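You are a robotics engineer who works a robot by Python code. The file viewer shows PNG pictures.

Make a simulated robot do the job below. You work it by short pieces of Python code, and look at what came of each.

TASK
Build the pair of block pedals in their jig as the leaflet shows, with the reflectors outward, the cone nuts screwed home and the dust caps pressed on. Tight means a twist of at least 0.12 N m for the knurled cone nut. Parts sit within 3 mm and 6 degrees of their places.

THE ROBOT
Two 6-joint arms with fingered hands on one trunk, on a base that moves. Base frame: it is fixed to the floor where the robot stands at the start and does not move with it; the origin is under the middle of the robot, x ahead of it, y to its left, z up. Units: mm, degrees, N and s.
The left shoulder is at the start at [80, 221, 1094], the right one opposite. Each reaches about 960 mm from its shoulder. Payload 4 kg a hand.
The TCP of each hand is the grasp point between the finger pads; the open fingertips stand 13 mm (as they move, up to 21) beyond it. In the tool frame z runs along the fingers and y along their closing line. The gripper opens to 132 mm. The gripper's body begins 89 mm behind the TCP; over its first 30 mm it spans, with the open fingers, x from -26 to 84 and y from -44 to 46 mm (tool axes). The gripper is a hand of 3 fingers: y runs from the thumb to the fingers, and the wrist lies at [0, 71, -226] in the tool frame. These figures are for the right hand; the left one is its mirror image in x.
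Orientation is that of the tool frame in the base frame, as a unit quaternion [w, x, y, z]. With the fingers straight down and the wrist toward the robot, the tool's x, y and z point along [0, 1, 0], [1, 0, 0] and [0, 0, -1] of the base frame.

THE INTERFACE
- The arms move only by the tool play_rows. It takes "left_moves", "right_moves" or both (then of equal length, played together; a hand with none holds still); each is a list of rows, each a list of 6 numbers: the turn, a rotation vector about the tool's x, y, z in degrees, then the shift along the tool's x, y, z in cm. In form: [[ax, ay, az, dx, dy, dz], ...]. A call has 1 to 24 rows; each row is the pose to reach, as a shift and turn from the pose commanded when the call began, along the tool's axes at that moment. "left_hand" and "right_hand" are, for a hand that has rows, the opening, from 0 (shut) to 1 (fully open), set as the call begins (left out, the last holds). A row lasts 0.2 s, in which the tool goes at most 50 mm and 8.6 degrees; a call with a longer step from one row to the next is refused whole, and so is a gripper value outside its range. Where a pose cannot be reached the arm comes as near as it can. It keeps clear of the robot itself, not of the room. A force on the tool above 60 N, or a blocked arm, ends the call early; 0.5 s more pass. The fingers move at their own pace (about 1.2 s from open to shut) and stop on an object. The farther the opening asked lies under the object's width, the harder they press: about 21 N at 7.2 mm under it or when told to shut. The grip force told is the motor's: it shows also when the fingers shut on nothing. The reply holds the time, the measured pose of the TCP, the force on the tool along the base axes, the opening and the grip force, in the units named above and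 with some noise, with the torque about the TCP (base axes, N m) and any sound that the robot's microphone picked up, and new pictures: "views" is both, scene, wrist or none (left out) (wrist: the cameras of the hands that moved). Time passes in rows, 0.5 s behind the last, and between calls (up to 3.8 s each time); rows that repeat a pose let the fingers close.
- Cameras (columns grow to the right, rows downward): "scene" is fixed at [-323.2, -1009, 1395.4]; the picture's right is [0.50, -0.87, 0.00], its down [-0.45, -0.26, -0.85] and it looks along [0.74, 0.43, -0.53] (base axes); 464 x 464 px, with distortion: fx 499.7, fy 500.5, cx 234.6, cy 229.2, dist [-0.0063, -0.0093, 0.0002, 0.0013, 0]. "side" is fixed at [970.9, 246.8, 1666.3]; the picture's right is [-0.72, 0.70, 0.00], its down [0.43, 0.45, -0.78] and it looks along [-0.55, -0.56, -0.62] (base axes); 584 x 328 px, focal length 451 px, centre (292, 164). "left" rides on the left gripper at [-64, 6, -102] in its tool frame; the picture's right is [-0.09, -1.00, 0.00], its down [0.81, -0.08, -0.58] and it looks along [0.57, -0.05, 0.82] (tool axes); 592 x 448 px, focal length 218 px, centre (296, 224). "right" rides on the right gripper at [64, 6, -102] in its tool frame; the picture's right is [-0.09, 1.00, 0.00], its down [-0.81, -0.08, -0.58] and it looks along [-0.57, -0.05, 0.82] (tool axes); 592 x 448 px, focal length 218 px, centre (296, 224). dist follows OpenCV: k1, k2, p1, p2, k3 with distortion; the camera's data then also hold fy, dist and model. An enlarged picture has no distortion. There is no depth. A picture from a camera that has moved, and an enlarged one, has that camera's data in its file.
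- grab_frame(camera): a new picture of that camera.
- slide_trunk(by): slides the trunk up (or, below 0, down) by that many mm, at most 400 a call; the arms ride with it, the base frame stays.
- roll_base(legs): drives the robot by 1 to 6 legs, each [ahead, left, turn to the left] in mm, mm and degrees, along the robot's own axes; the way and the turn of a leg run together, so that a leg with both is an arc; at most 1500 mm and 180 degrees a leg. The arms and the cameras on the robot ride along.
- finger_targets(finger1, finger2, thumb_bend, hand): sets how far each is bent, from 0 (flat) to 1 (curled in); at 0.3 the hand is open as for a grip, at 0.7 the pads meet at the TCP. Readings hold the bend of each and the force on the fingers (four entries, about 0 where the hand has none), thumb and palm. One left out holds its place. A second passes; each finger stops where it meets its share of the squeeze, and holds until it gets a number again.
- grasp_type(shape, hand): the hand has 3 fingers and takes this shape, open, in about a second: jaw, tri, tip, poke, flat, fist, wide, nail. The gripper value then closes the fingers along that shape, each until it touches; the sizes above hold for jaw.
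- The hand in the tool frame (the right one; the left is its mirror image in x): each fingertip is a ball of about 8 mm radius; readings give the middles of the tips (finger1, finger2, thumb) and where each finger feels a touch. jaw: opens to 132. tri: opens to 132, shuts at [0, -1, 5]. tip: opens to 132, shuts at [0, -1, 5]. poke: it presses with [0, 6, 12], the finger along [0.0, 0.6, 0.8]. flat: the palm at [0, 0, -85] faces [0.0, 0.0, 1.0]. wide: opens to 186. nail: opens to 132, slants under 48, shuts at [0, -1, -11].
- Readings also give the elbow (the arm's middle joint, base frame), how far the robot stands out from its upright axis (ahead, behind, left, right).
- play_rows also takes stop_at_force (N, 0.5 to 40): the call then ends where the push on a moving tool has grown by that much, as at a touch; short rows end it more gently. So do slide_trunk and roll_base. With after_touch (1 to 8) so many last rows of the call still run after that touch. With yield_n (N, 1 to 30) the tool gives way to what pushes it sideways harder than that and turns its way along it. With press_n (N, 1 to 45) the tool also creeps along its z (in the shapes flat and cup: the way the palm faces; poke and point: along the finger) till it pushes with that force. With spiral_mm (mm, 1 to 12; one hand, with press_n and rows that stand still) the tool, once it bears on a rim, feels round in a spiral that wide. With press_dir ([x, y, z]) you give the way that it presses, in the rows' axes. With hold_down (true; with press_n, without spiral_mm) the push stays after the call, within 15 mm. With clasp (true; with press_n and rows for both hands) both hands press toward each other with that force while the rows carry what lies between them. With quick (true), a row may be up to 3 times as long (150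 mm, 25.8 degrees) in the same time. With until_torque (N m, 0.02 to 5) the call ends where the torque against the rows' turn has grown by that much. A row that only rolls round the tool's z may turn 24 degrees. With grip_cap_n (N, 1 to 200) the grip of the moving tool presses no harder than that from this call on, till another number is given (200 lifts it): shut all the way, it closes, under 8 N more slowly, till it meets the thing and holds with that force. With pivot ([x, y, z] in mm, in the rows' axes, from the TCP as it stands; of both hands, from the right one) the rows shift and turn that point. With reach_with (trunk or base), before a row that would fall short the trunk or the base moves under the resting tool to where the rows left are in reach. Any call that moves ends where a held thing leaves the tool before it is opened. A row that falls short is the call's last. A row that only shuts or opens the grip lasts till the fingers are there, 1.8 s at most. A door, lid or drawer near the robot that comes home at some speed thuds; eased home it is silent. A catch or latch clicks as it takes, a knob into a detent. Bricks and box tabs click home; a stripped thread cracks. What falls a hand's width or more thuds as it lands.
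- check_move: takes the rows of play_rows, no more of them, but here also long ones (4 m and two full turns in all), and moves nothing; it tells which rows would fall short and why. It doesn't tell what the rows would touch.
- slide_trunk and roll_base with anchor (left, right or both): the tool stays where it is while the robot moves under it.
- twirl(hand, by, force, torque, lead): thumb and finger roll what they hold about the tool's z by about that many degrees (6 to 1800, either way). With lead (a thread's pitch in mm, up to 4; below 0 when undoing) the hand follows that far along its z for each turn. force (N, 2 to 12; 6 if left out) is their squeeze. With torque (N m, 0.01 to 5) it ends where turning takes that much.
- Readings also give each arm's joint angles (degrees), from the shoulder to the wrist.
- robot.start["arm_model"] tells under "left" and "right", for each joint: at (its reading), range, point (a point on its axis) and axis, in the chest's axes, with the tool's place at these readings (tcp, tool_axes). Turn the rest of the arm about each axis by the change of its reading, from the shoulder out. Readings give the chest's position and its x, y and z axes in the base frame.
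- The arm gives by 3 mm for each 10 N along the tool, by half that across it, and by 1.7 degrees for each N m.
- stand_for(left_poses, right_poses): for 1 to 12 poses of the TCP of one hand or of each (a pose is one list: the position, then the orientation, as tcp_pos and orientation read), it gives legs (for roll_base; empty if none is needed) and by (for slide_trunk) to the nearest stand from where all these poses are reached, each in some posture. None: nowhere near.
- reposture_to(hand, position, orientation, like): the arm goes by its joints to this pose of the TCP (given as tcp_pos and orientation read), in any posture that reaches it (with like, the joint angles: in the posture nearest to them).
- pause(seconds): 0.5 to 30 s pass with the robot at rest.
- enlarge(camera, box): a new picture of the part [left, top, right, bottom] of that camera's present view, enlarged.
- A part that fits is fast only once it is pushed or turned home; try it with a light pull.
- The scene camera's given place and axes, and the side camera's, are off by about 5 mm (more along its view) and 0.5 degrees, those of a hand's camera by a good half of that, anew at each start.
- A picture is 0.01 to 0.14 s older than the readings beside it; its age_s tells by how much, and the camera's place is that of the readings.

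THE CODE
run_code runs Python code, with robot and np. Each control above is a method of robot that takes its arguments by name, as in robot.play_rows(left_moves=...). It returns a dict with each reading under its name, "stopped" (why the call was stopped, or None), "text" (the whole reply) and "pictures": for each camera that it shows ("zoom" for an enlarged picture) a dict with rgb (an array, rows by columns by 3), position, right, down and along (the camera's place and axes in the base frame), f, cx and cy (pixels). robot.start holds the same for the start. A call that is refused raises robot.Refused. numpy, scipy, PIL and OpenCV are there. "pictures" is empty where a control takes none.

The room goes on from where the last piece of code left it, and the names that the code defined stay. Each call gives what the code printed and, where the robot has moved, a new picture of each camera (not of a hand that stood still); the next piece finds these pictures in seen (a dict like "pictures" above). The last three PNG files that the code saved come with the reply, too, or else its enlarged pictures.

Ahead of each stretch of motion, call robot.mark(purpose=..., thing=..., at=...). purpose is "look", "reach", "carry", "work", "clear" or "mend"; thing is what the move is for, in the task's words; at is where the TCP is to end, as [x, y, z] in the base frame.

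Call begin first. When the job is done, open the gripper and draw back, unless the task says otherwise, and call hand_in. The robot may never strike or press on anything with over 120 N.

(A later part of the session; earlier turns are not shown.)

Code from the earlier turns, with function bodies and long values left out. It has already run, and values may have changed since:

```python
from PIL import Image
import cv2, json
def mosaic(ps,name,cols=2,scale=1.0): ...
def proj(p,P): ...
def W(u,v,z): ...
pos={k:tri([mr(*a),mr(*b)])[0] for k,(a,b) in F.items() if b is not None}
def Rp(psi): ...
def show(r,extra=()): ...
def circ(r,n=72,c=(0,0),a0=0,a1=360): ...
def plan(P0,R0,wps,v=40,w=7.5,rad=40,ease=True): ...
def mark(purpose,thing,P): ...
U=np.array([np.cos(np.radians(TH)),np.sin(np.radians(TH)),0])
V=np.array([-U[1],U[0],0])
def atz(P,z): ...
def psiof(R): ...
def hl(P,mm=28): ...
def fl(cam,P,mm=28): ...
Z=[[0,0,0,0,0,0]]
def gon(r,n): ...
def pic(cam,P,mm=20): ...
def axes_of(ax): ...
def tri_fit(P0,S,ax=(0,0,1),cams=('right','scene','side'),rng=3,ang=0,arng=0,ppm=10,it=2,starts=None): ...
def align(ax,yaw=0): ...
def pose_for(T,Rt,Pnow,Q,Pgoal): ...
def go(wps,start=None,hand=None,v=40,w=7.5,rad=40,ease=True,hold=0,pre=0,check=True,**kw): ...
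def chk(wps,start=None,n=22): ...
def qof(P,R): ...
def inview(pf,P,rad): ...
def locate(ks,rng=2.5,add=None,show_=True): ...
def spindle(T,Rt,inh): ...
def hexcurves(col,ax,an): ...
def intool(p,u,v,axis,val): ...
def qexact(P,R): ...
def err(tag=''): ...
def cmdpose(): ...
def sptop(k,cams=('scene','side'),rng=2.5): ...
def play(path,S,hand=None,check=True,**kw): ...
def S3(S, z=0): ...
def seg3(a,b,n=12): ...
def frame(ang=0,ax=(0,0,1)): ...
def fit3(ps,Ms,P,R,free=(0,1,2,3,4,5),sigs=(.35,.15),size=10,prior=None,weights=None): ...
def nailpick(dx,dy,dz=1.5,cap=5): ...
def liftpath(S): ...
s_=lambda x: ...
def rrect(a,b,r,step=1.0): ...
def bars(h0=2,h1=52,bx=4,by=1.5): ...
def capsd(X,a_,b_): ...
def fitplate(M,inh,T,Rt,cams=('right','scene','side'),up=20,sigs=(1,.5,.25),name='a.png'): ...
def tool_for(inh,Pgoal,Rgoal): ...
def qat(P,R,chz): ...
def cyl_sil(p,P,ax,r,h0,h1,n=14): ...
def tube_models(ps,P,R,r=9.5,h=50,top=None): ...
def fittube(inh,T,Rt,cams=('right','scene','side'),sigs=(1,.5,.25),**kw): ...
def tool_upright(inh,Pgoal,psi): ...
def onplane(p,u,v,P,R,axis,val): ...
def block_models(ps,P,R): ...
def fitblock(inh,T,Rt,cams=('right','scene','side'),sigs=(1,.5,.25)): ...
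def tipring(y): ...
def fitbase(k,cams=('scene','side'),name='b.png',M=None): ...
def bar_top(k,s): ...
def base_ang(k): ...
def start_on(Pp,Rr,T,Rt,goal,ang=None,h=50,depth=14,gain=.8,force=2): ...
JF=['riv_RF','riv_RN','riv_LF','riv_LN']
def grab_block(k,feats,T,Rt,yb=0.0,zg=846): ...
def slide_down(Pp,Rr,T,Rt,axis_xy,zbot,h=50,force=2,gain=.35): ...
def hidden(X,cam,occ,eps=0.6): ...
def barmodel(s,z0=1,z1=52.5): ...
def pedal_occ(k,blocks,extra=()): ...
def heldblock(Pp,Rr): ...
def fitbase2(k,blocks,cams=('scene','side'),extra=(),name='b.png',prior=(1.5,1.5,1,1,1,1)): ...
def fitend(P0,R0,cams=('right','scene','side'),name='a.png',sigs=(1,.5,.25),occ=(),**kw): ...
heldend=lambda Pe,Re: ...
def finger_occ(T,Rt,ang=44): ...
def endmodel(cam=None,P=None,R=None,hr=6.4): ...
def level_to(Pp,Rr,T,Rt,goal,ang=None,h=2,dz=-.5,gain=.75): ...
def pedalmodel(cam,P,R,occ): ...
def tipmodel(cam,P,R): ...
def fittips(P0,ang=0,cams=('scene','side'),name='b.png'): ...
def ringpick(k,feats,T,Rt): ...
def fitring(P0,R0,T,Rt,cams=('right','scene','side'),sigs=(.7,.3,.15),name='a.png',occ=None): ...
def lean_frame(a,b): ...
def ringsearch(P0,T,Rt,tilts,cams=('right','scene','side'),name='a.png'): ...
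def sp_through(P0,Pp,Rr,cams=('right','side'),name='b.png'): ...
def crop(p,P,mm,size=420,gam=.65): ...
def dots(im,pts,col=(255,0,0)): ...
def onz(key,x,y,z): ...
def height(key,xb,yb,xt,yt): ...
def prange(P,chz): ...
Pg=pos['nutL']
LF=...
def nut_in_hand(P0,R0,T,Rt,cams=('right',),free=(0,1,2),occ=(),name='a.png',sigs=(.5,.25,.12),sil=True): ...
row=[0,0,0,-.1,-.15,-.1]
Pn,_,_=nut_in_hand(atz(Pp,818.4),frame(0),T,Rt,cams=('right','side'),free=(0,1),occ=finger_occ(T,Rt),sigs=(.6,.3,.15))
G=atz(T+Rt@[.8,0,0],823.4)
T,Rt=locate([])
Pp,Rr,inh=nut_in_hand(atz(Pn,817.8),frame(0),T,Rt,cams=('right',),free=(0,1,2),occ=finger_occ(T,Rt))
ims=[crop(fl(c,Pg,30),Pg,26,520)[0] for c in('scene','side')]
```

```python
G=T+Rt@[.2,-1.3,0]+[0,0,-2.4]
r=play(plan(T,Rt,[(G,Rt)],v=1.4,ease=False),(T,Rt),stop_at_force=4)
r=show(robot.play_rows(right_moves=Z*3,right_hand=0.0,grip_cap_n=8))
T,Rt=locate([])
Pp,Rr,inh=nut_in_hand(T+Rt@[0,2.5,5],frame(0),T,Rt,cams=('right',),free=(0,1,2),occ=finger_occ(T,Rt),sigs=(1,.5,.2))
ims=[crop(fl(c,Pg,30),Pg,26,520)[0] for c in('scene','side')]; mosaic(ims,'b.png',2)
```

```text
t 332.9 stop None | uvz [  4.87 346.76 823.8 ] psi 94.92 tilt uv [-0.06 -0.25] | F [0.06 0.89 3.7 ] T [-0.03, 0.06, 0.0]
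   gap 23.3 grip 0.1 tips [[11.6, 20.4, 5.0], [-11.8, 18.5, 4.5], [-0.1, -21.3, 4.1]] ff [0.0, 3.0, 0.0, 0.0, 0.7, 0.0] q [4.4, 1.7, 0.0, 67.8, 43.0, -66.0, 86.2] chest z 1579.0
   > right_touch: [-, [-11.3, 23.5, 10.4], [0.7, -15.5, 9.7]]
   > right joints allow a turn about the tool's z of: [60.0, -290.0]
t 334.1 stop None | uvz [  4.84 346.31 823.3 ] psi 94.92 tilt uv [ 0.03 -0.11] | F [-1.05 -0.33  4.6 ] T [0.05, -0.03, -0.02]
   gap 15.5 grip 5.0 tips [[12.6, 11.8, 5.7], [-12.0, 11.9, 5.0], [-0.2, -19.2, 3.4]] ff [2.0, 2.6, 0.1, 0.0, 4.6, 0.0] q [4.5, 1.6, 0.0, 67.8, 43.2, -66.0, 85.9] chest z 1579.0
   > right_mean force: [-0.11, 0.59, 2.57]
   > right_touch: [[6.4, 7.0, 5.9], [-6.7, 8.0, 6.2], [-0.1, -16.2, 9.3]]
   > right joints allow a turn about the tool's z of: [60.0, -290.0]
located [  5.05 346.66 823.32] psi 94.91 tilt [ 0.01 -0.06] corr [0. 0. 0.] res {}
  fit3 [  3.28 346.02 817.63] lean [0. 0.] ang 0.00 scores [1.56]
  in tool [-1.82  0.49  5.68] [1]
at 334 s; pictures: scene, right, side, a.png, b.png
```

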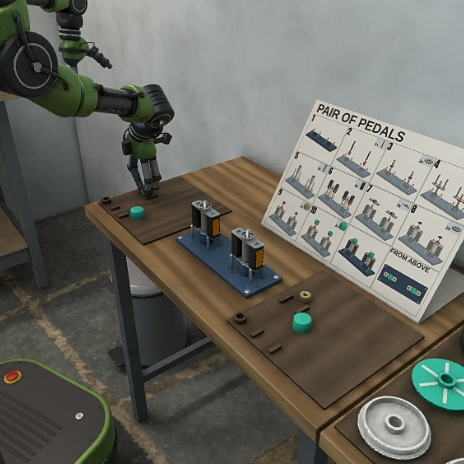

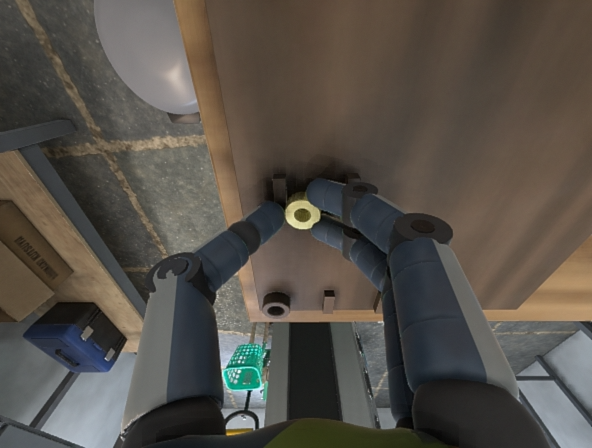

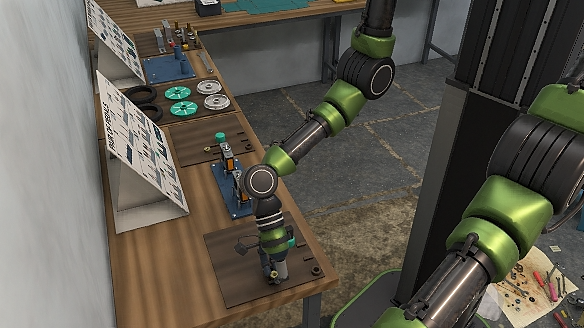

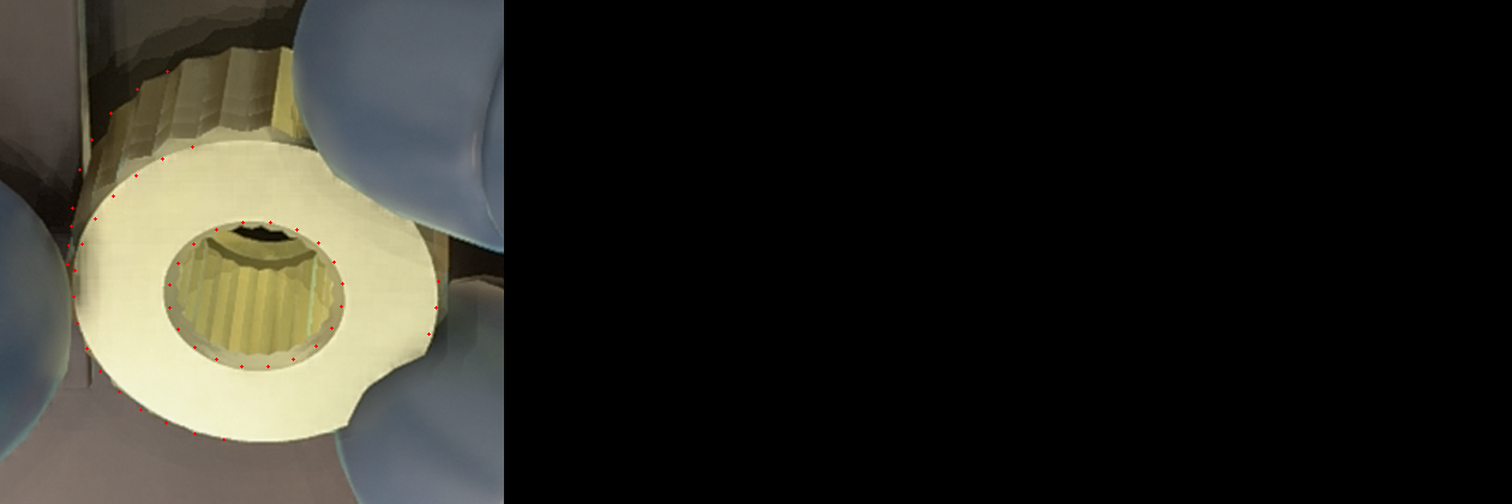

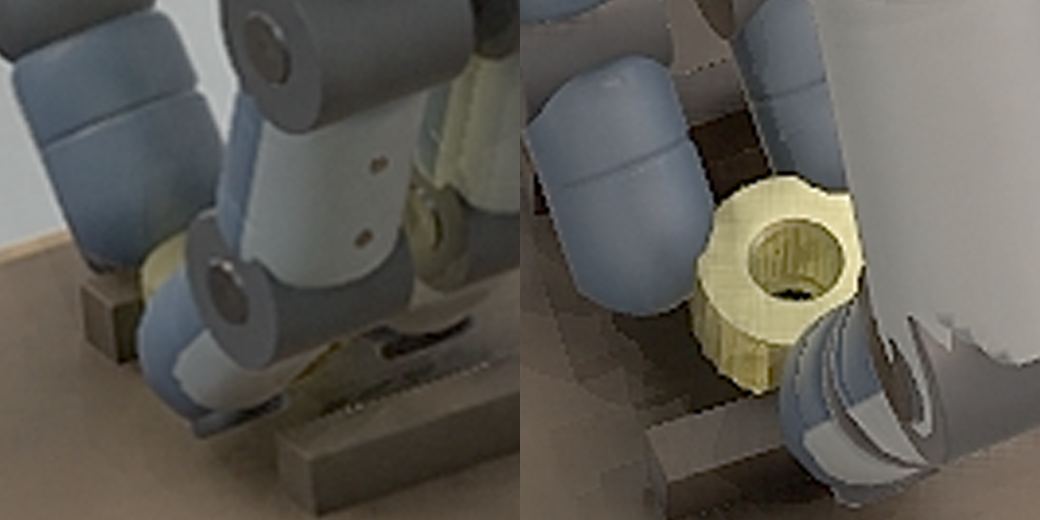

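```python
S=cmdpose()
mark('mend','cone nut',S[0]-U*20)
G=S[0]-U*20+[0,0,.6]
r=play(plan(*S,[(G,S[1])],v=4,ease=False),S,hand=0.0,grip_cap_n=5,stop_at_force=8)
T,Rt=locate([])
Pp,Rr,inh=nut_in_hand(T+Rt@[-1,1,5.7],frame(0),T,Rt,cams=('right',),free=(0,1,2),occ=finger_occ(T,Rt),sigs=(1,.5,.2))
ims=[crop(fl(c,Pp,30),Pp,26,520)[0] for c in('scene','side')]; mosaic(ims,'b.png',2)
```

```text
t 336.0 stop None | uvz [-15.17 347.28 824.6 ] psi 94.92 tilt uv [-0.06 -0.25] | F [ 1.18 -0.48  3.5 ] T [-0.01, -0.03, -0.02]
   gap 12.2 grip 5.1 tips [[12.0, 9.9, 5.2], [-12.0, 10.0, 4.6], [-0.3, -16.4, 3.8]] ff [3.2, 1.1, 0.0, 0.1, 2.7, 0.0] q [3.5, -1.5, 0.0, 71.5, 42.9, -65.7, 87.2] chest z 1578.9
   > right_touch: [[8.3, 4.6, 5.5], [-5.8, 6.0, 6.1], [-0.4, -10.9, 6.8]]
   > right joints allow a turn about the tool's z of: [60.0, -290.0]
located [-14.68 347.15 824.5 ] psi 94.85 tilt [ 0.08 -0.16] corr [0. 0. 0.] res {}
  fit3 [-23.1  349.25 806.61] lean [0. 0.] ang 0.00 scores [1.3]
  in tool [-8.22 -2.86 17.88] [1]
at 336 s; pictures: scene, right, side, a.png, b.png
```

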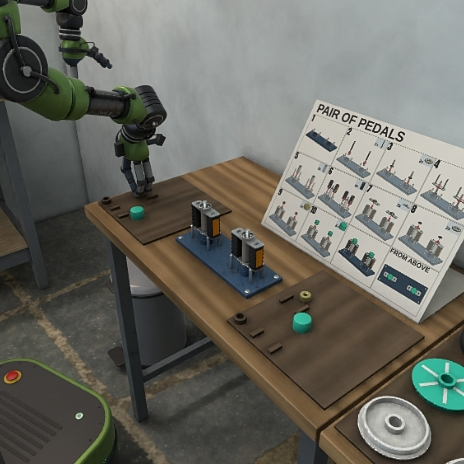

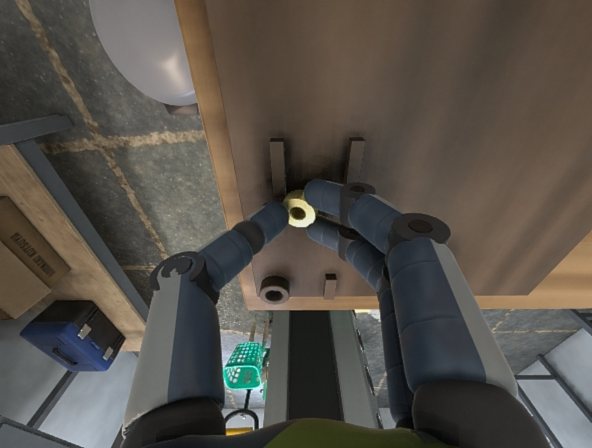

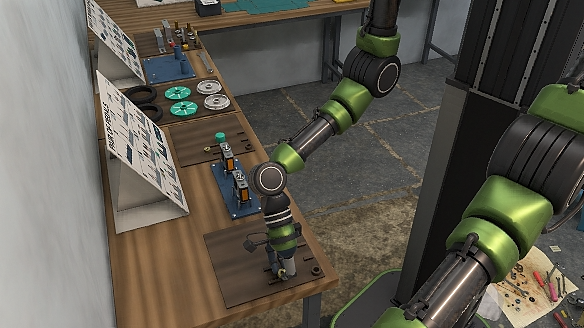

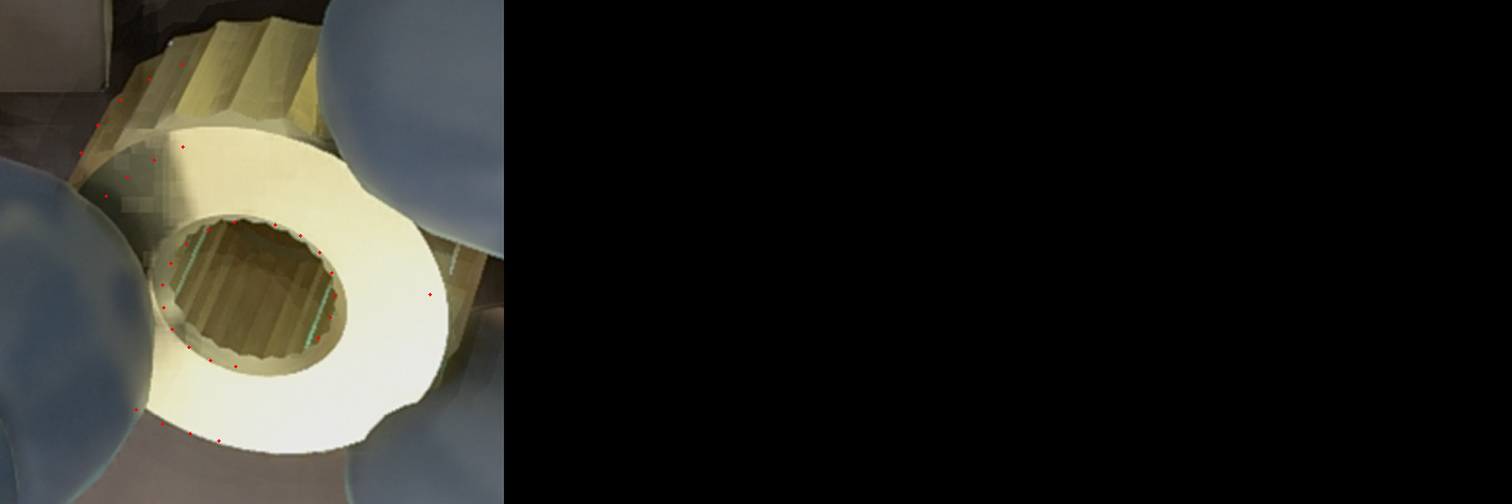

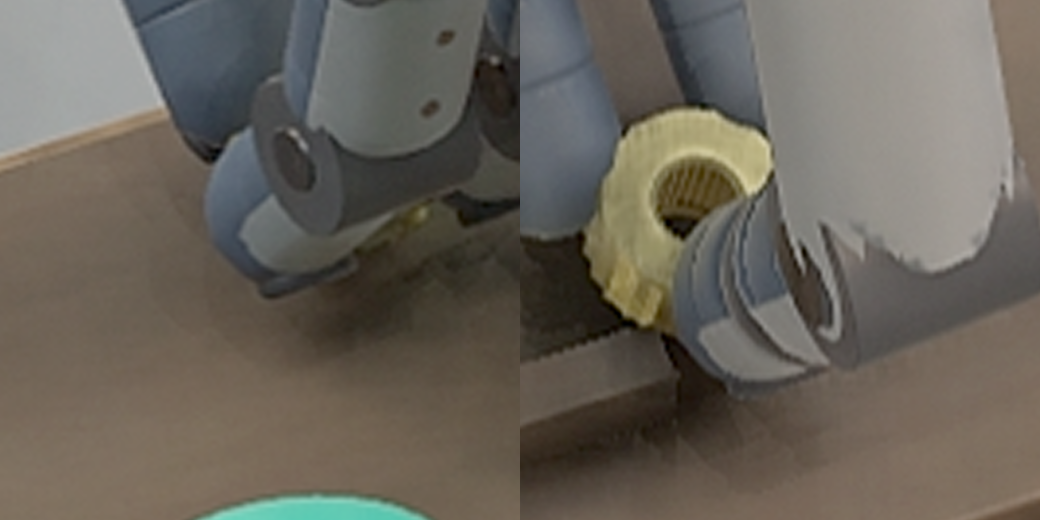

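```python
best=[]
for a,b in ((0,15),(-8,15),(-8,22),(0,25)):
    Pp,Rr,inh=nut_in_hand(T+Rt@[-.5,-1,6],lean_frame(a,b),T,Rt,cams=('right','side'),free=(0,1,2,3,4),occ=finger_occ(T,Rt),sigs=(.8,.4,.2))
```

```text
fit3 [-14.66 349.3  820.  ] lean [-5.45 14.95] ang 0.01 scores [1.91 1.85]
  in tool [ 0.2  -2.15  4.49] [1.   0.92]
  fit3 [-14.72 349.28 819.9 ] lean [-5.38 14.57] ang 1.99 scores [1.87 1.82]
  in tool [ 0.13 -2.14  4.6 ] [1.   0.95]
  fit3 [-14.72 349.3  819.89] lean [-5.32 14.69] ang 2.06 scores [1.93 1.83]
  in tool [ 0.14 -2.16  4.61] [1.   0.98]
  fit3 [-14.65 349.32 820.01] lean [-5.62 14.52] ang -0.54 scores [1.85 1.9 ]
  in tool [ 0.21 -2.17  4.49] [1.   0.95]
at 336 s; pictures: a.png
```

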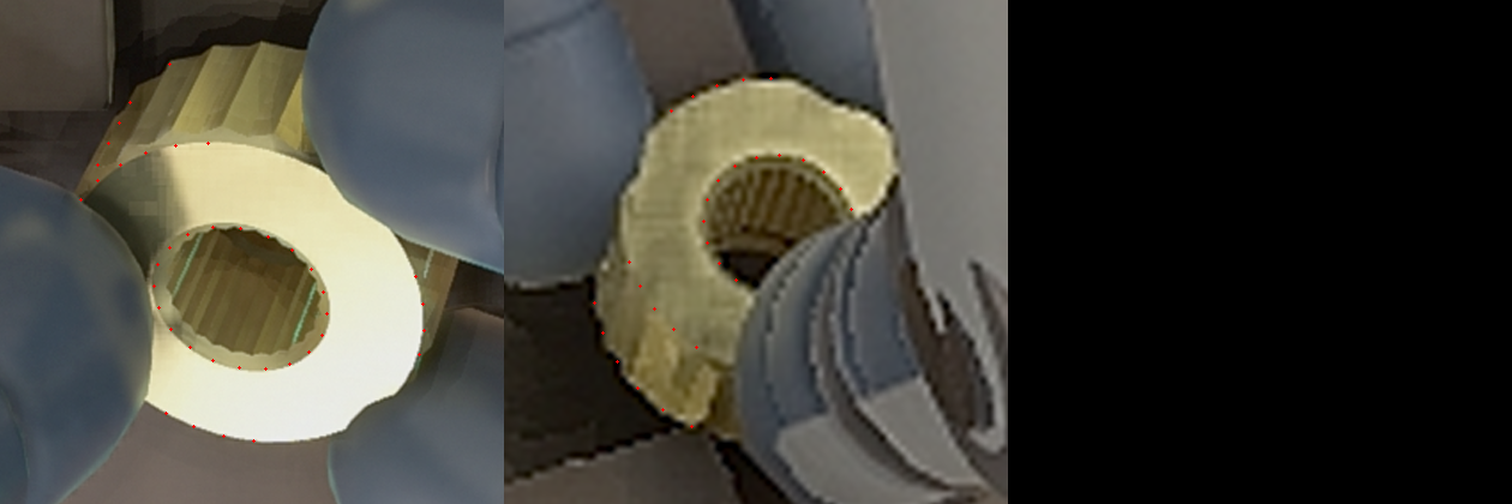

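```python
r=show(robot.play_rows(right_moves=Z*2,right_hand=0.175))
T,Rt=locate([])
Pn,Rr,inh=nut_in_hand(W(-13.5,346,818.4),frame(0),T,Rt,cams=('right','side'),free=(0,1,2,3,4),occ=finger_occ(T,Rt),sigs=(1,.5,.2))
```

```text
t 337.5 stop None | uvz [-14.37 347.19 821.7 ] psi 94.92 tilt uv [-0.08 -0.14] | F [ 0.12 -0.82  0.3 ] T [-0.01, -0.03, 0.0]
   gap 22.5 grip 0.1 tips [[12.4, 19.2, 4.8], [-12.6, 18.9, 5.1], [-0.2, -20.1, 3.5]] ff [0.1, 0.0, 0.0, 0.0, 0.1, 0.0] q [3.4, -1.4, 0.0, 71.2, 43.0, -65.6, 87.0] chest z 1578.9
   > right_mean force: [0.49, -0.19, 1.04]
   > right joints allow a turn about the tool's z of: [60.0, -290.0]
located [-14.25 347.27 822.04] psi 94.99 tilt [-0.09 -0.2 ] corr [0. 0. 0.] res {}
  fit3 [-14.66 346.71 817.62] lean [7.13 5.98] ang -0.38 scores [1.16 1.61]
  in tool [-0.45  0.51  4.42] [1 1]
at 337 s; pictures: scene, right, side, a.png
```

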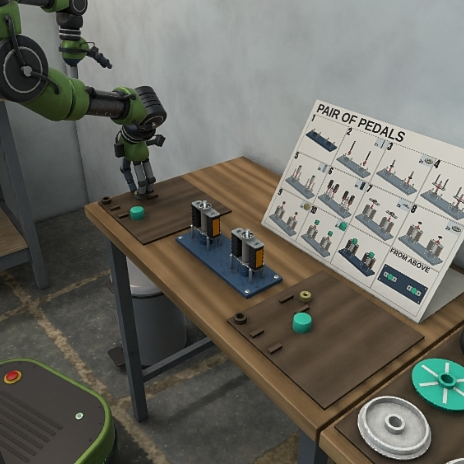

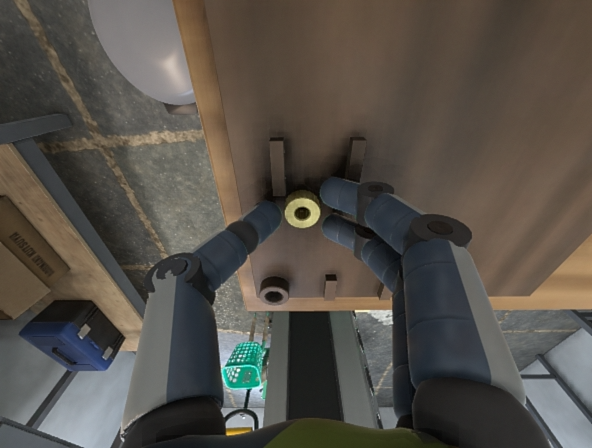

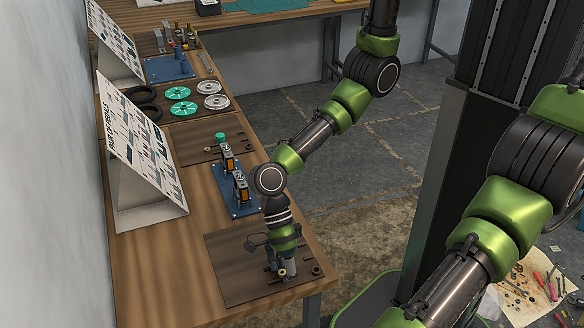

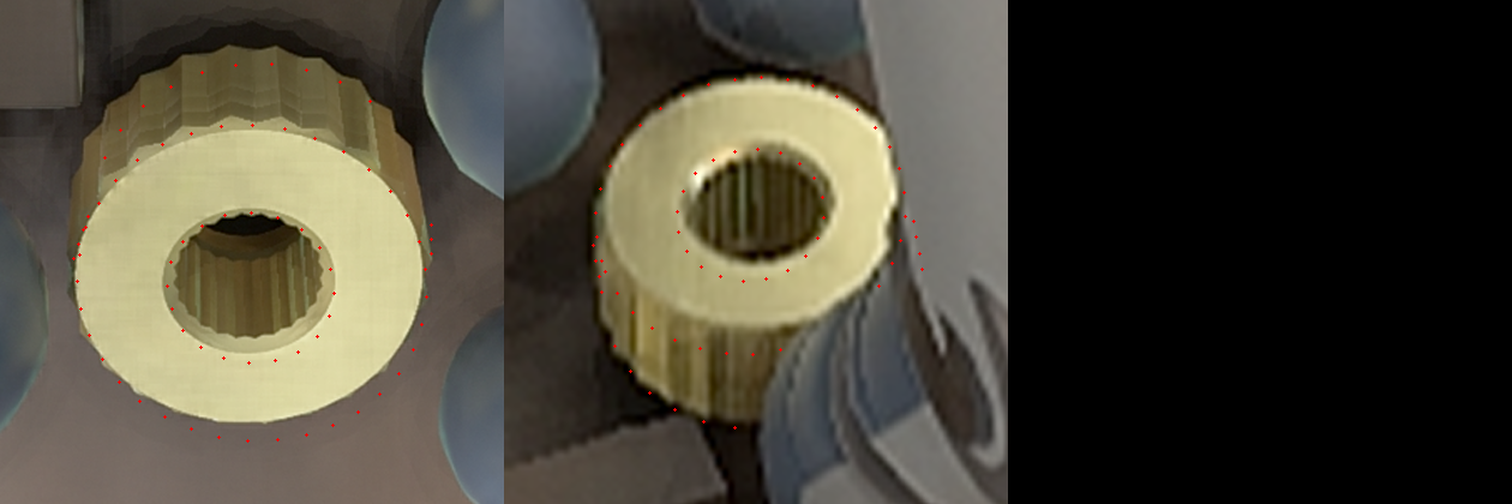

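```python
Pn,Rr,inh=nut_in_hand(W(-14,346.7,818.4),frame(0),T,Rt,cams=('right','side'),free=(0,1),occ=finger_occ(T,Rt),sigs=(.6,.3,.15))
mark('reach','cone nut',atz(Pn,821))
show(robot.play_rows(right_moves=[[0,0,0,0,0,.08]]*2,press_n=2))
r=show(robot.play_rows(right_moves=Z*3,right_hand=0.0,grip_cap_n=7,press_n=2))
T,Rt=locate([])
Pp,Rr,inh=nut_in_hand(T+Rt@[0,1.5,2.8],frame(0),T,Rt,cams=('right','side'),free=(0,1,2,3,4),occ=finger_occ(T,Rt),sigs=(.6,.3,.15))
```

```text
fit3 [-13.87 346.85 818.4 ] lean [0. 0.] ang 0.00 scores [1.42 1.12]
  in tool [0.35 0.44 3.64] [1 1]
t 338.5 stop None | uvz [-14.41 347.28 821.2 ] psi 95.03 tilt uv [-0.2  -0.17] | F [-0.75  1.53  1.4 ] T [0.03, -0.03, 0.01]
   gap 22.8 grip 0.0 tips [[11.9, 18.2, 3.9], [-12.6, 18.9, 5.1], [-0.2, -20.1, 3.5]] ff [1.4, 0.1, 0.1, 0.1, 0.1, 0.1] q [3.4, -1.3, 0.0, 70.8, 43.1, -65.4, 86.9] chest z 1578.9
   > right_touch: [[11.2, 25.7, 8.0], -, -]
   > right joints allow a turn about the tool's z of: [60.0, -290.0]
t 340.5 stop None | uvz [-15.34 346.89 819.6 ] psi 94.81 tilt uv [-0.08 -0.14] | F [ 0.45 -0.03  3.4 ] T [0.01, 0.04, -0.03]
   gap 12.2 grip 6.8 tips [[12.5, 13.3, 4.7], [-12.3, 13.5, 4.6], [0.1, -14.6, 4.0]] ff [3.4, 2.6, 0.1, 0.0, 7.5, 0.0] q [3.4, -1.3, 0.0, 70.6, 43.2, -65.2, 86.7] chest z 1578.9
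   > right_mean force: [0.36, -0.16, 2.05]
   > right_touch: [[6.5, 9.3, 4.8], [-6.8, 7.4, 5.2], [0.0, -9.7, 6.0]]
   > right joints allow a turn about the tool's z of: [60.0, -290.0]
located [-15.09 346.92 819.46] psi 94.94 tilt [ 0.   -0.26] corr [0. 0. 0.] res {}
  fit3 [-14.67 344.66 817.5 ] lean [-1.79  0.55] ang 0.01 scores [1.74 1.14]
  in tool [0.23 2.27 1.97] [1 1]
at 341 s; pictures: scene, right, side, a.png
```

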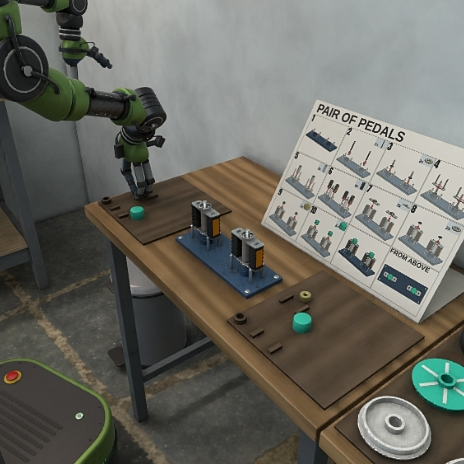

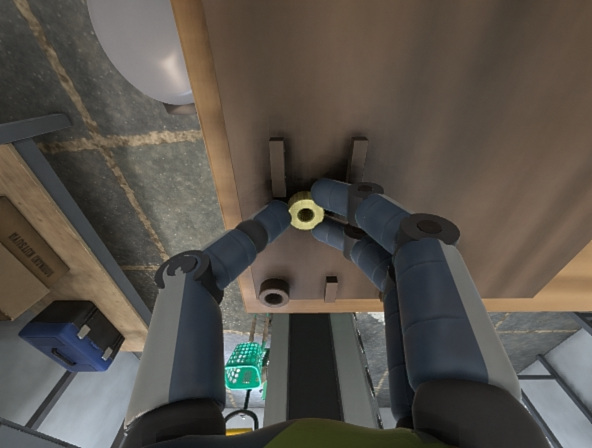

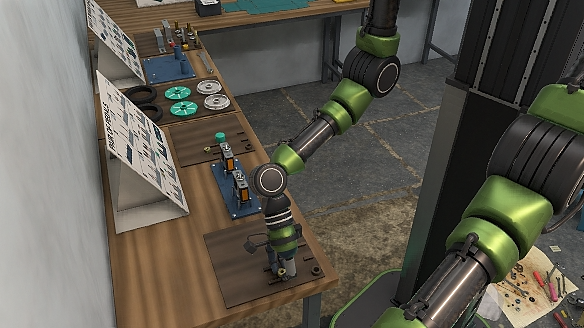

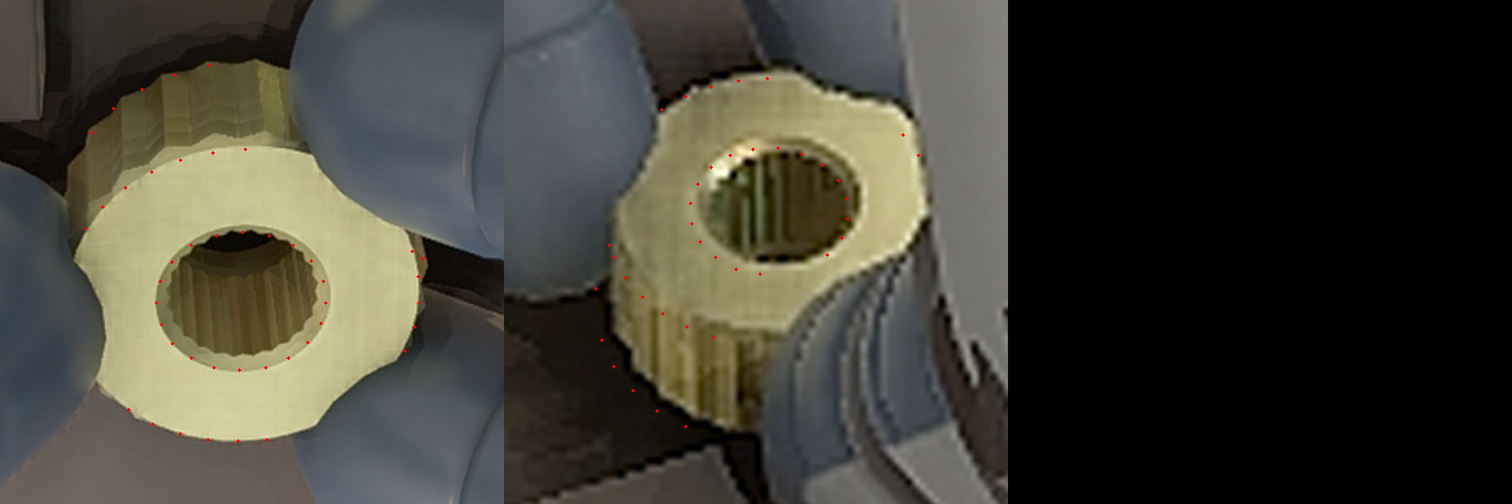

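```python
pos['topL']=W(0,70,907.7); pos['topR']=W(0,-70,907.7)
spL,ims=sptop('topL',rng=1.5); mosaic(ims,'b.png',2)
if np.linalg.norm(spL-pos['topL'])>1.5: spL=pos['topL']
S=cmdpose()
mark('carry','cone nut',atz(spL,922))
inh0=(np.array([.2,2.3,1.8]),np.diag([1,-1,-1.]))
RG=Rp(98); G=atz(spL,925)-RG@inh0[0]
L=liftpath(S)
wps=[(W(-10,320,885),Rp(96),30),(W(0,140,936),RG,40),(atz(G,G[2]+6),RG,6),(G,RG)]
print(chk(wps,L[-1]))
r=play(L+plan(*L[-1],wps,v=36,w=7),S)
T,Rt=locate(JF+['capL'])
Pp,Rr,inh=nut_in_hand(T+Rt@inh0[0],frame(0),T,Rt,cams=('right','scene','side'),free=(0,1,2,3,4),occ=finger_occ(T,Rt),sigs=(.8,.4,.15))
```

```text
fit [  0.65  71.62 906.64] miss [0.29 0.29] ang [0.0, 0.0] score [0.8, 0.54]
every row is in reach /8
t 344.5 stop None | uvz [  0.16  72.3  925.8 ] psi 97.82 tilt uv [-0.05 -0.25] | F [ 0.27  0.65 -0.2 ] T [-0.01, -0.03, -0.03]
   gap 11.7 grip 6.9 tips [[12.5, 13.3, 4.7], [-12.3, 13.5, 4.6], [0.1, -14.6, 4.0]] ff [3.5, 3.0, 0.1, 0.0, 6.0, 0.0] q [48.4, -0.7, 0.0, 88.5, 34.3, -109.0, 61.4] chest z 1578.0
   > right_touch: [[8.0, 8.9, 5.1], [-5.6, 8.8, 5.1], [0.5, -7.2, 4.6]]
   > right joints allow a turn about the tool's z of: [110.0, -10.0]
located [ -0.31  72.63 925.54] psi 97.84 tilt [-0.13 -0.17] corr [-0.35  0.44 -0.25] res {'riv_RF': 0.02, 'riv_LF': 0.03, 'capL': 0.01}
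  fit3 [  0.2   69.99 922.75] lean [ 1.03 -1.91] ang 0.02 scores [1.66 1.   0.95]
  in tool [0.16 2.68 2.79] [1.   0.42 1.  ]
at 345 s; pictures: scene, right, side, b.png, a.png
```

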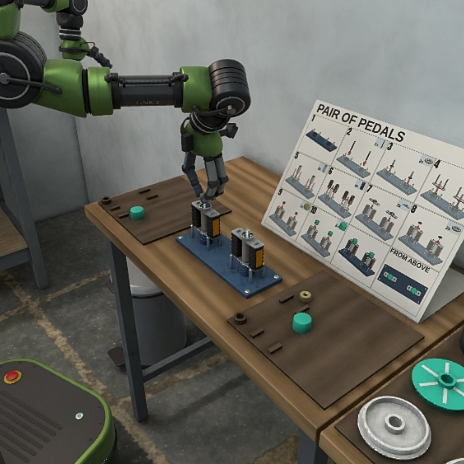

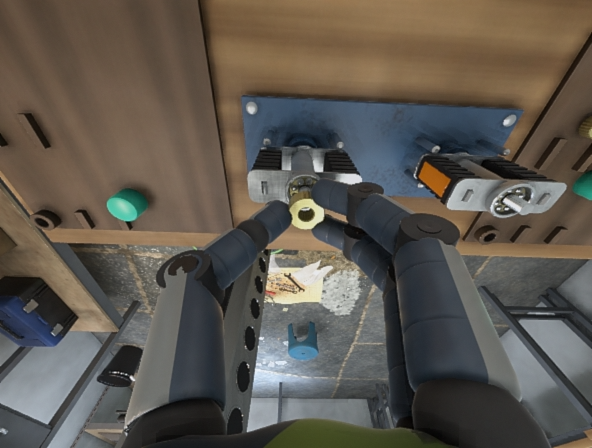

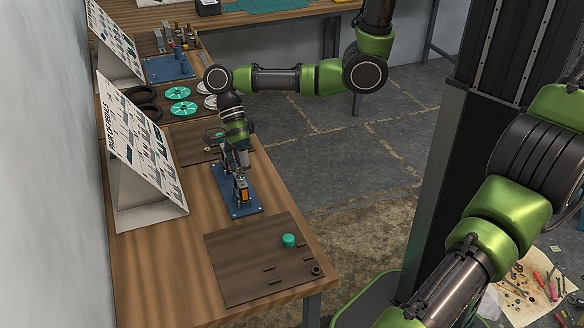

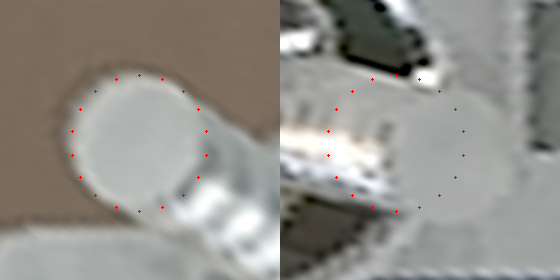

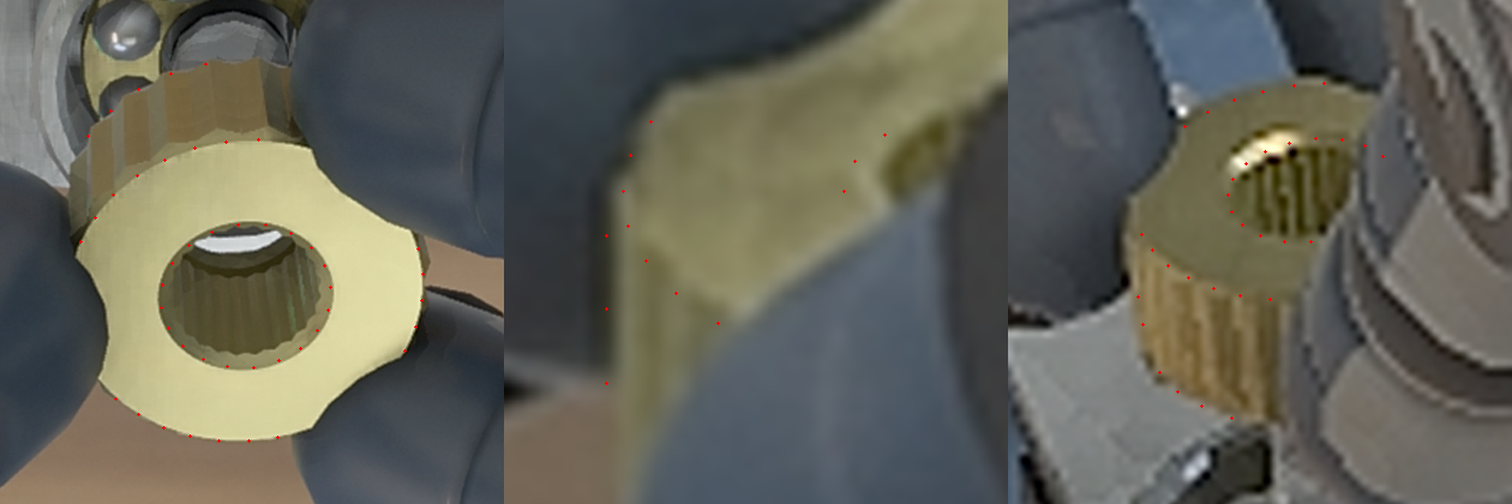

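```python
def sp_sil(P0,occ,cams=('right','scene','side'),z0=896.5,z1=907,name='b.png'):
    pp=[pic(c,atz(P0,902),16) for c in cams]; Ms=[];w=[]; R0=frame(0)
    for p in pp:
        M=[]
        for o,h0,h1 in cyl_sil(p,P0,np.array([0,0,1.]),3.95,z0-P0[2],z1-P0[2]):
            o=R0.T@o; M.append(seg3(o+[0,0,h0],o+[0,0,h1],24))
        M=np.vstack(M); M2=M[~hidden(P0+M[:,:3]@R0.T,p['position'],occ)]; w.append(min(1,len(M2)/16)); Ms.append(M2 if len(M2)>2 else M)
    P,R,im=fit3(pp,Ms,P0,R0,free=(0,1),sigs=(.3,.15),weights=w,prior=(1,1,1,1,1,1))
    ims=[]
    for p,M in zip(pp,Ms):
        i,f,g=crop(p,atz(P,905),18); dots(i,f(P+M[:,:3]@R0.T)); ims.append(i)
    mosaic(ims,name,3,1.2); print(w); return P
nutocc=lambda Pp,Rr:[('cyl',Pp-4.5*Rr[:,2],Rr,10.8,4.7),('cyl',Pp-10.5*Rr[:,2],Rr,8.3,2.3)]
spL=sp_sil(W(0,70,907.7),finger_occ(T,Rt)+nutocc(Pp,Rr)+[('cyl',W(0,70,893.5),frame(0),13,3.7)][:0])
```

```text
fit3 [ -0.14  69.71 907.7 ] lean [0. 0.] ang 0.00 scores [0.38 1.41 1.82]
[0.0, 1, 0.9375]
at 345 s; pictures: b.png
```

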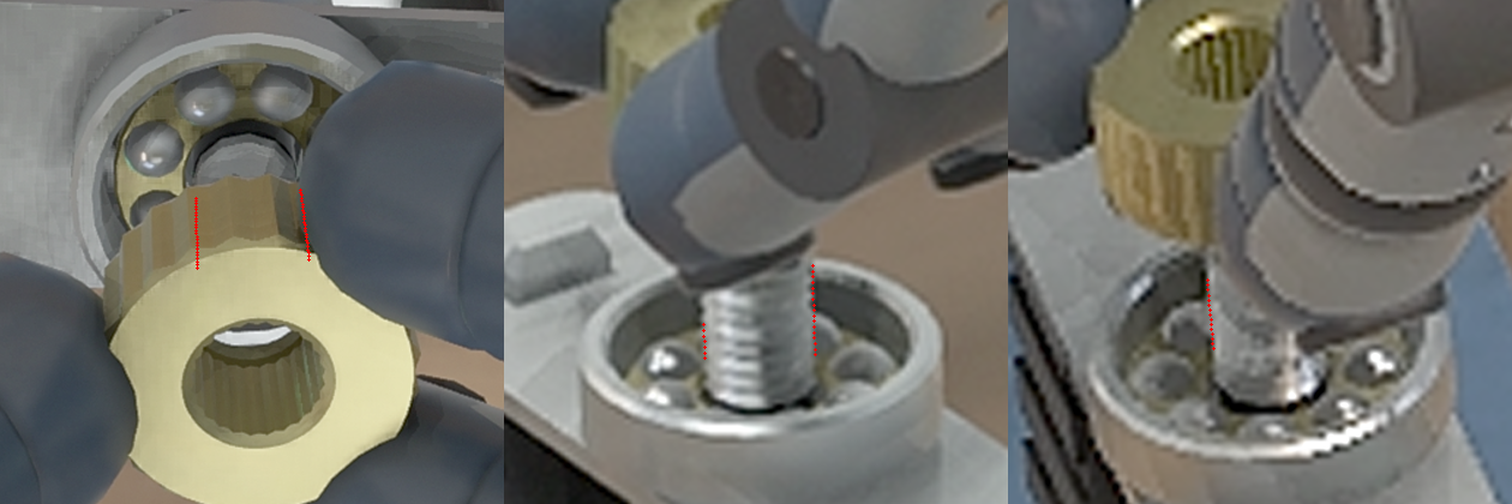

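```python
G=T+V*(-.3)+[0,0,-9]
r=play(plan(T,Rt,[(G,Rt)],v=1.2,ease=False),(T,Rt),stop_at_force=2)
T,Rt=locate(JF+['capL'])
Pp,Rr,inh=nut_in_hand(T+Rt@inh[0],Rt@inh[1],T,Rt,cams=('right','scene','side'),free=(0,1,2,3,4),occ=finger_occ(T,Rt),sigs=(.8,.4,.15))
```

```text
t 346.5 stop stopped in row 7 (right hand): the force on the tool changed by as much as was asked; the commanded pose now lies on the row's line, as far along as the tool got | uvz [  0.75  71.67 921.5 ] psi 97.82 tilt uv [-0.05 -0.25] | F [ 0.32  0.02 -0.3 ] T [0.01, 0.0, 0.02]
   gap 11.7 grip 7.3 tips [[12.5, 13.3, 4.7], [-12.3, 13.5, 4.6], [0.1, -14.6, 4.0]] ff [3.5, 3.2, 0.0, 0.0, 6.0, 0.0] q [48.5, -0.5, 0.0, 87.6, 34.1, -108.5, 61.0] chest z 1578.0
   > right_touch: [[8.8, 8.8, 4.9], [-7.3, 8.6, 4.8], [0.4, -6.9, 3.7]]
   > right joints allow a turn about the tool's z of: [110.0, -10.0]
   > stopped in row 7 (right hand): the force on the tool changed by as much as was asked; the commanded pose now lies on the row's line, as far along as the tool got
located [  0.25  72.52 921.71] psi 97.88 tilt [-0.05 -0.23] corr [-0.43  0.86  0.27] res {'riv_RF': 0.11, 'riv_LF': 0.3, 'capL': 0.19}
  fit3 [  0.94  69.96 919.26] lean [ 0.81 -1.26] ang 0.04 scores [1.66 0.93 1.05]
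  in tool [0.34 2.62 2.46] [1.  0.3 1. ]
at 346 s; pictures: scene, right, side, a.png
```

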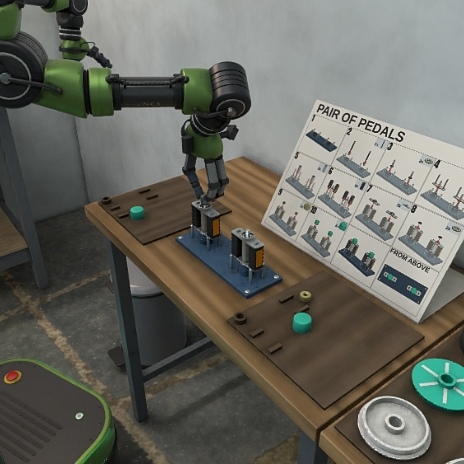

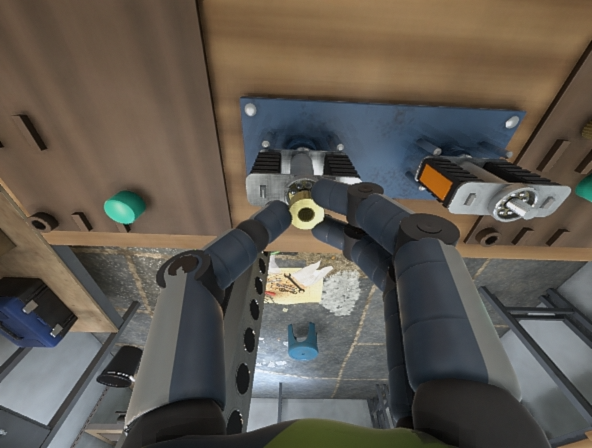

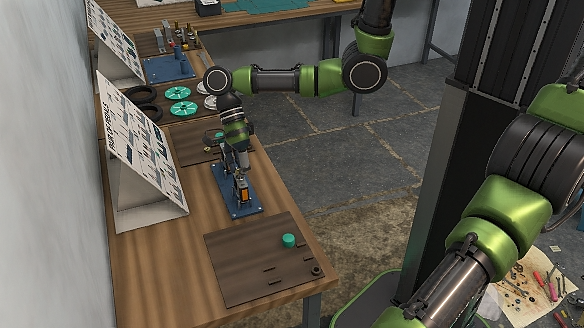

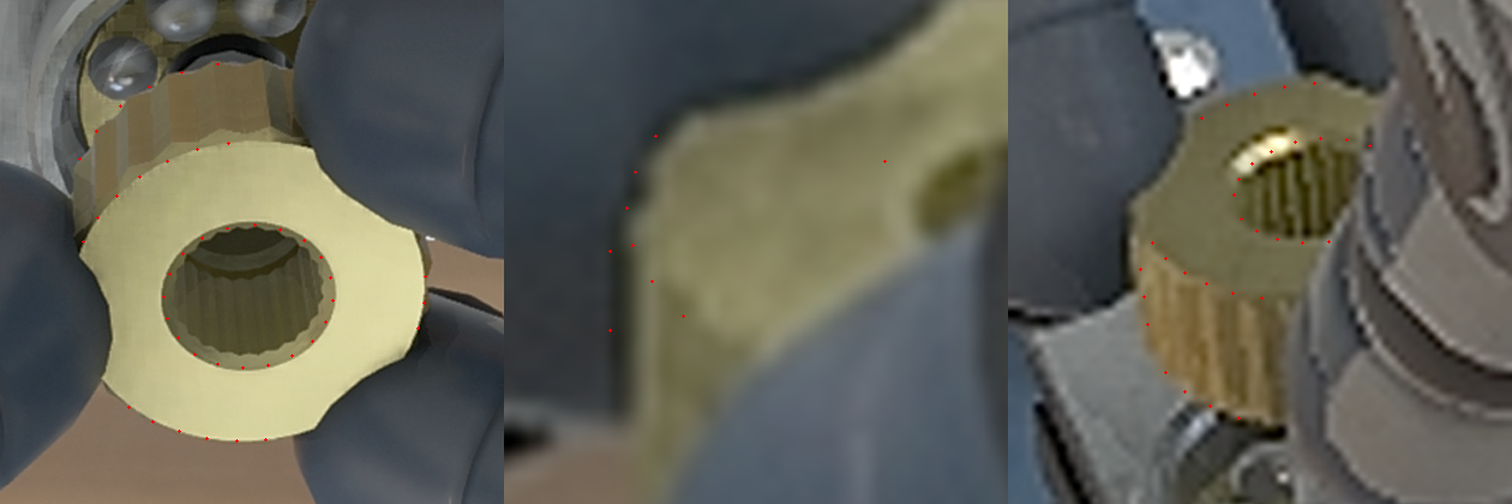

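```python
spL2=sp_sil(W(0,70,907.7),finger_occ(T,Rt)+nutocc(Pp,Rr))
p=hl(Pp-[0,0,3],8); im=np.asarray(p['rgb']).astype(float); im=(255*np.clip(im/140,0,1)**.6).astype(np.uint8)
im=cv2.resize(im,None,fx=1.6,fy=1.6,interpolation=cv2.INTER_CUBIC)
C=S3(circ(4,60))[:,:3]
dots(im,proj(p,spL2+C)*1.6,(255,0,0)); dots(im,proj(p,Pp-12*Rr[:,2]+C*1.1)*1.6,(0,0,255))
Image.fromarray(im).save('a.png')
```

```text
fit3 [  0.33  70.29 907.7 ] lean [0. 0.] ang 0.00 scores [0.36 0.84 0.62]
[0.0, 0.4375, 0.125]
at 346 s; pictures: b.png, a.png
```

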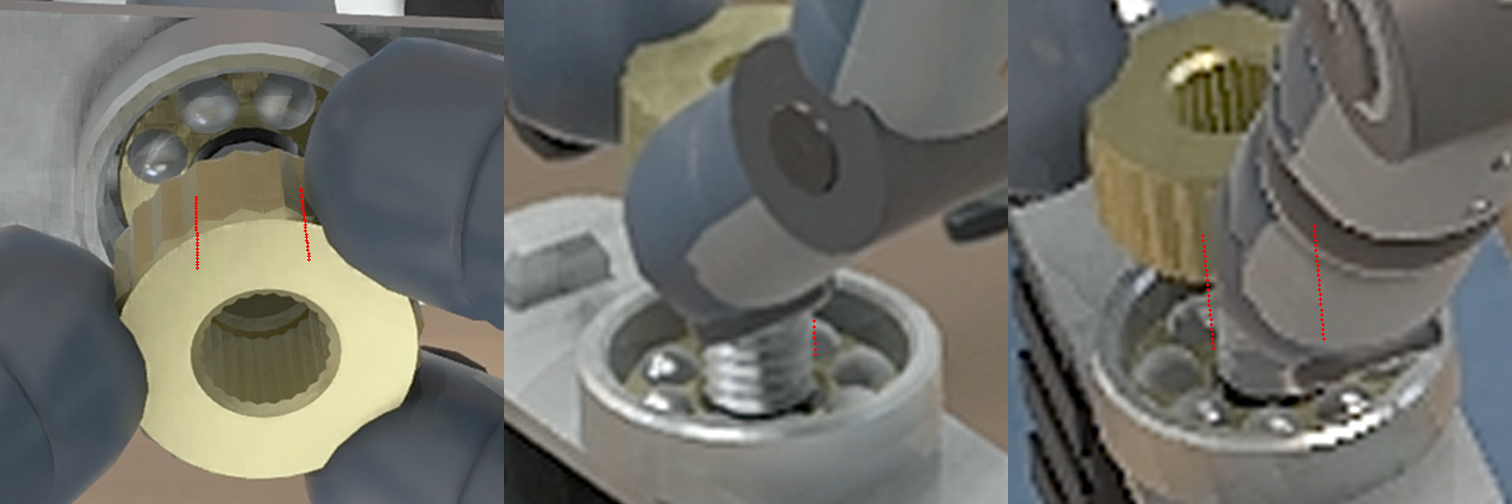

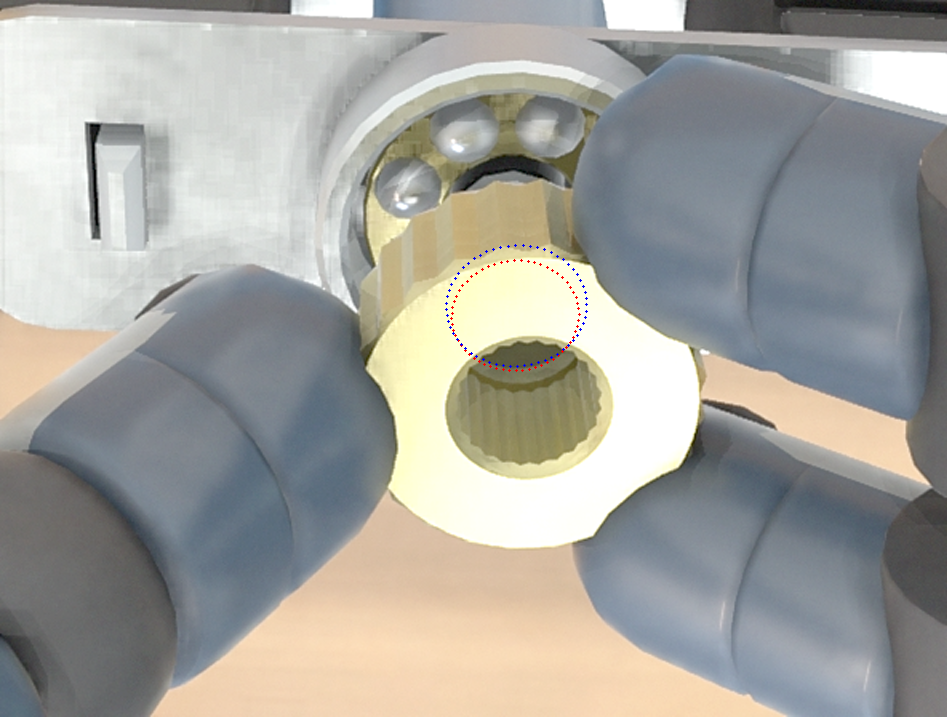

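```python
mark('work','cone nut',atz(spL,918))
piv=inh[0].copy(); d=Rt.T@(U*(-.5))
rows=[[0,0,float(a),float(d[0]/10),float(d[1]/10),0.05] for a in np.linspace(0,100,13)[1:]]
rows=[[0,0,0,float(d[0]/10),float(d[1]/10),0.05]]+rows
c=robot.check_move(right_moves=rows); print(c['text'][:100])
r=show(robot.play_rows(right_moves=rows,pivot=[float(piv[0]),float(piv[1]),10.0],press_n=2.5,until_torque=0.15))
T,Rt=locate(JF+['capL'])
Pp,Rr,inh=nut_in_hand(T+Rt@inh[0],Rt@inh[1],T,Rt,cams=('right','scene','side'),free=(0,1,2,3,4),occ=finger_occ(T,Rt),sigs=(.8,.4,.15))
ims=[crop(fl(c,Pp,30),Pp-[0,0,10],26,520)[0] for c in('scene','side')]; mosaic(ims,'b.png',2)
```

```text
every row is in reach
right fingertips at the last pose, as now bent (base frame): [[403.0, -514.0, 
t 349.6 stop None | uvz [  3.14  71.91 914.7 ] psi -2.01 tilt uv [-0.16 -0.03] | F [-0.29 -0.34  1.8 ] T [-0.04, 0.02, 0.02]
   gap 11.6 grip 6.6 tips [[12.5, 13.3, 4.7], [-12.3, 13.5, 4.6], [0.1, -14.6, 4.0]] ff [4.3, 3.0, 0.0, 0.1, 6.3, 0.0] q [42.3, -15.2, 0.0, 100.4, 15.5, -47.6, 155.5] chest z 1578.9
   > right_touch: [[8.2, 8.6, 4.2], [-7.5, 8.3, 4.9], [0.4, -7.4, 3.7]]
   > right joints allow a turn about the tool's z of: [10.0, -110.0]
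located [  2.62  71.63 914.43] psi -1.91 tilt [-0.21 -0.14] corr [-0.61  0.07 -0.02] res {'capL': 0.05}
  fit3 [ -0.07  71.24 912.63] lean [-2.04  0.59] ang -99.74 scores [1.47 1.37 1.12]
  in tool [0.47 2.67 1.8 ] [1.   0.87 1.  ]
at 350 s; pictures: scene, right, side, a.png, b.png
```

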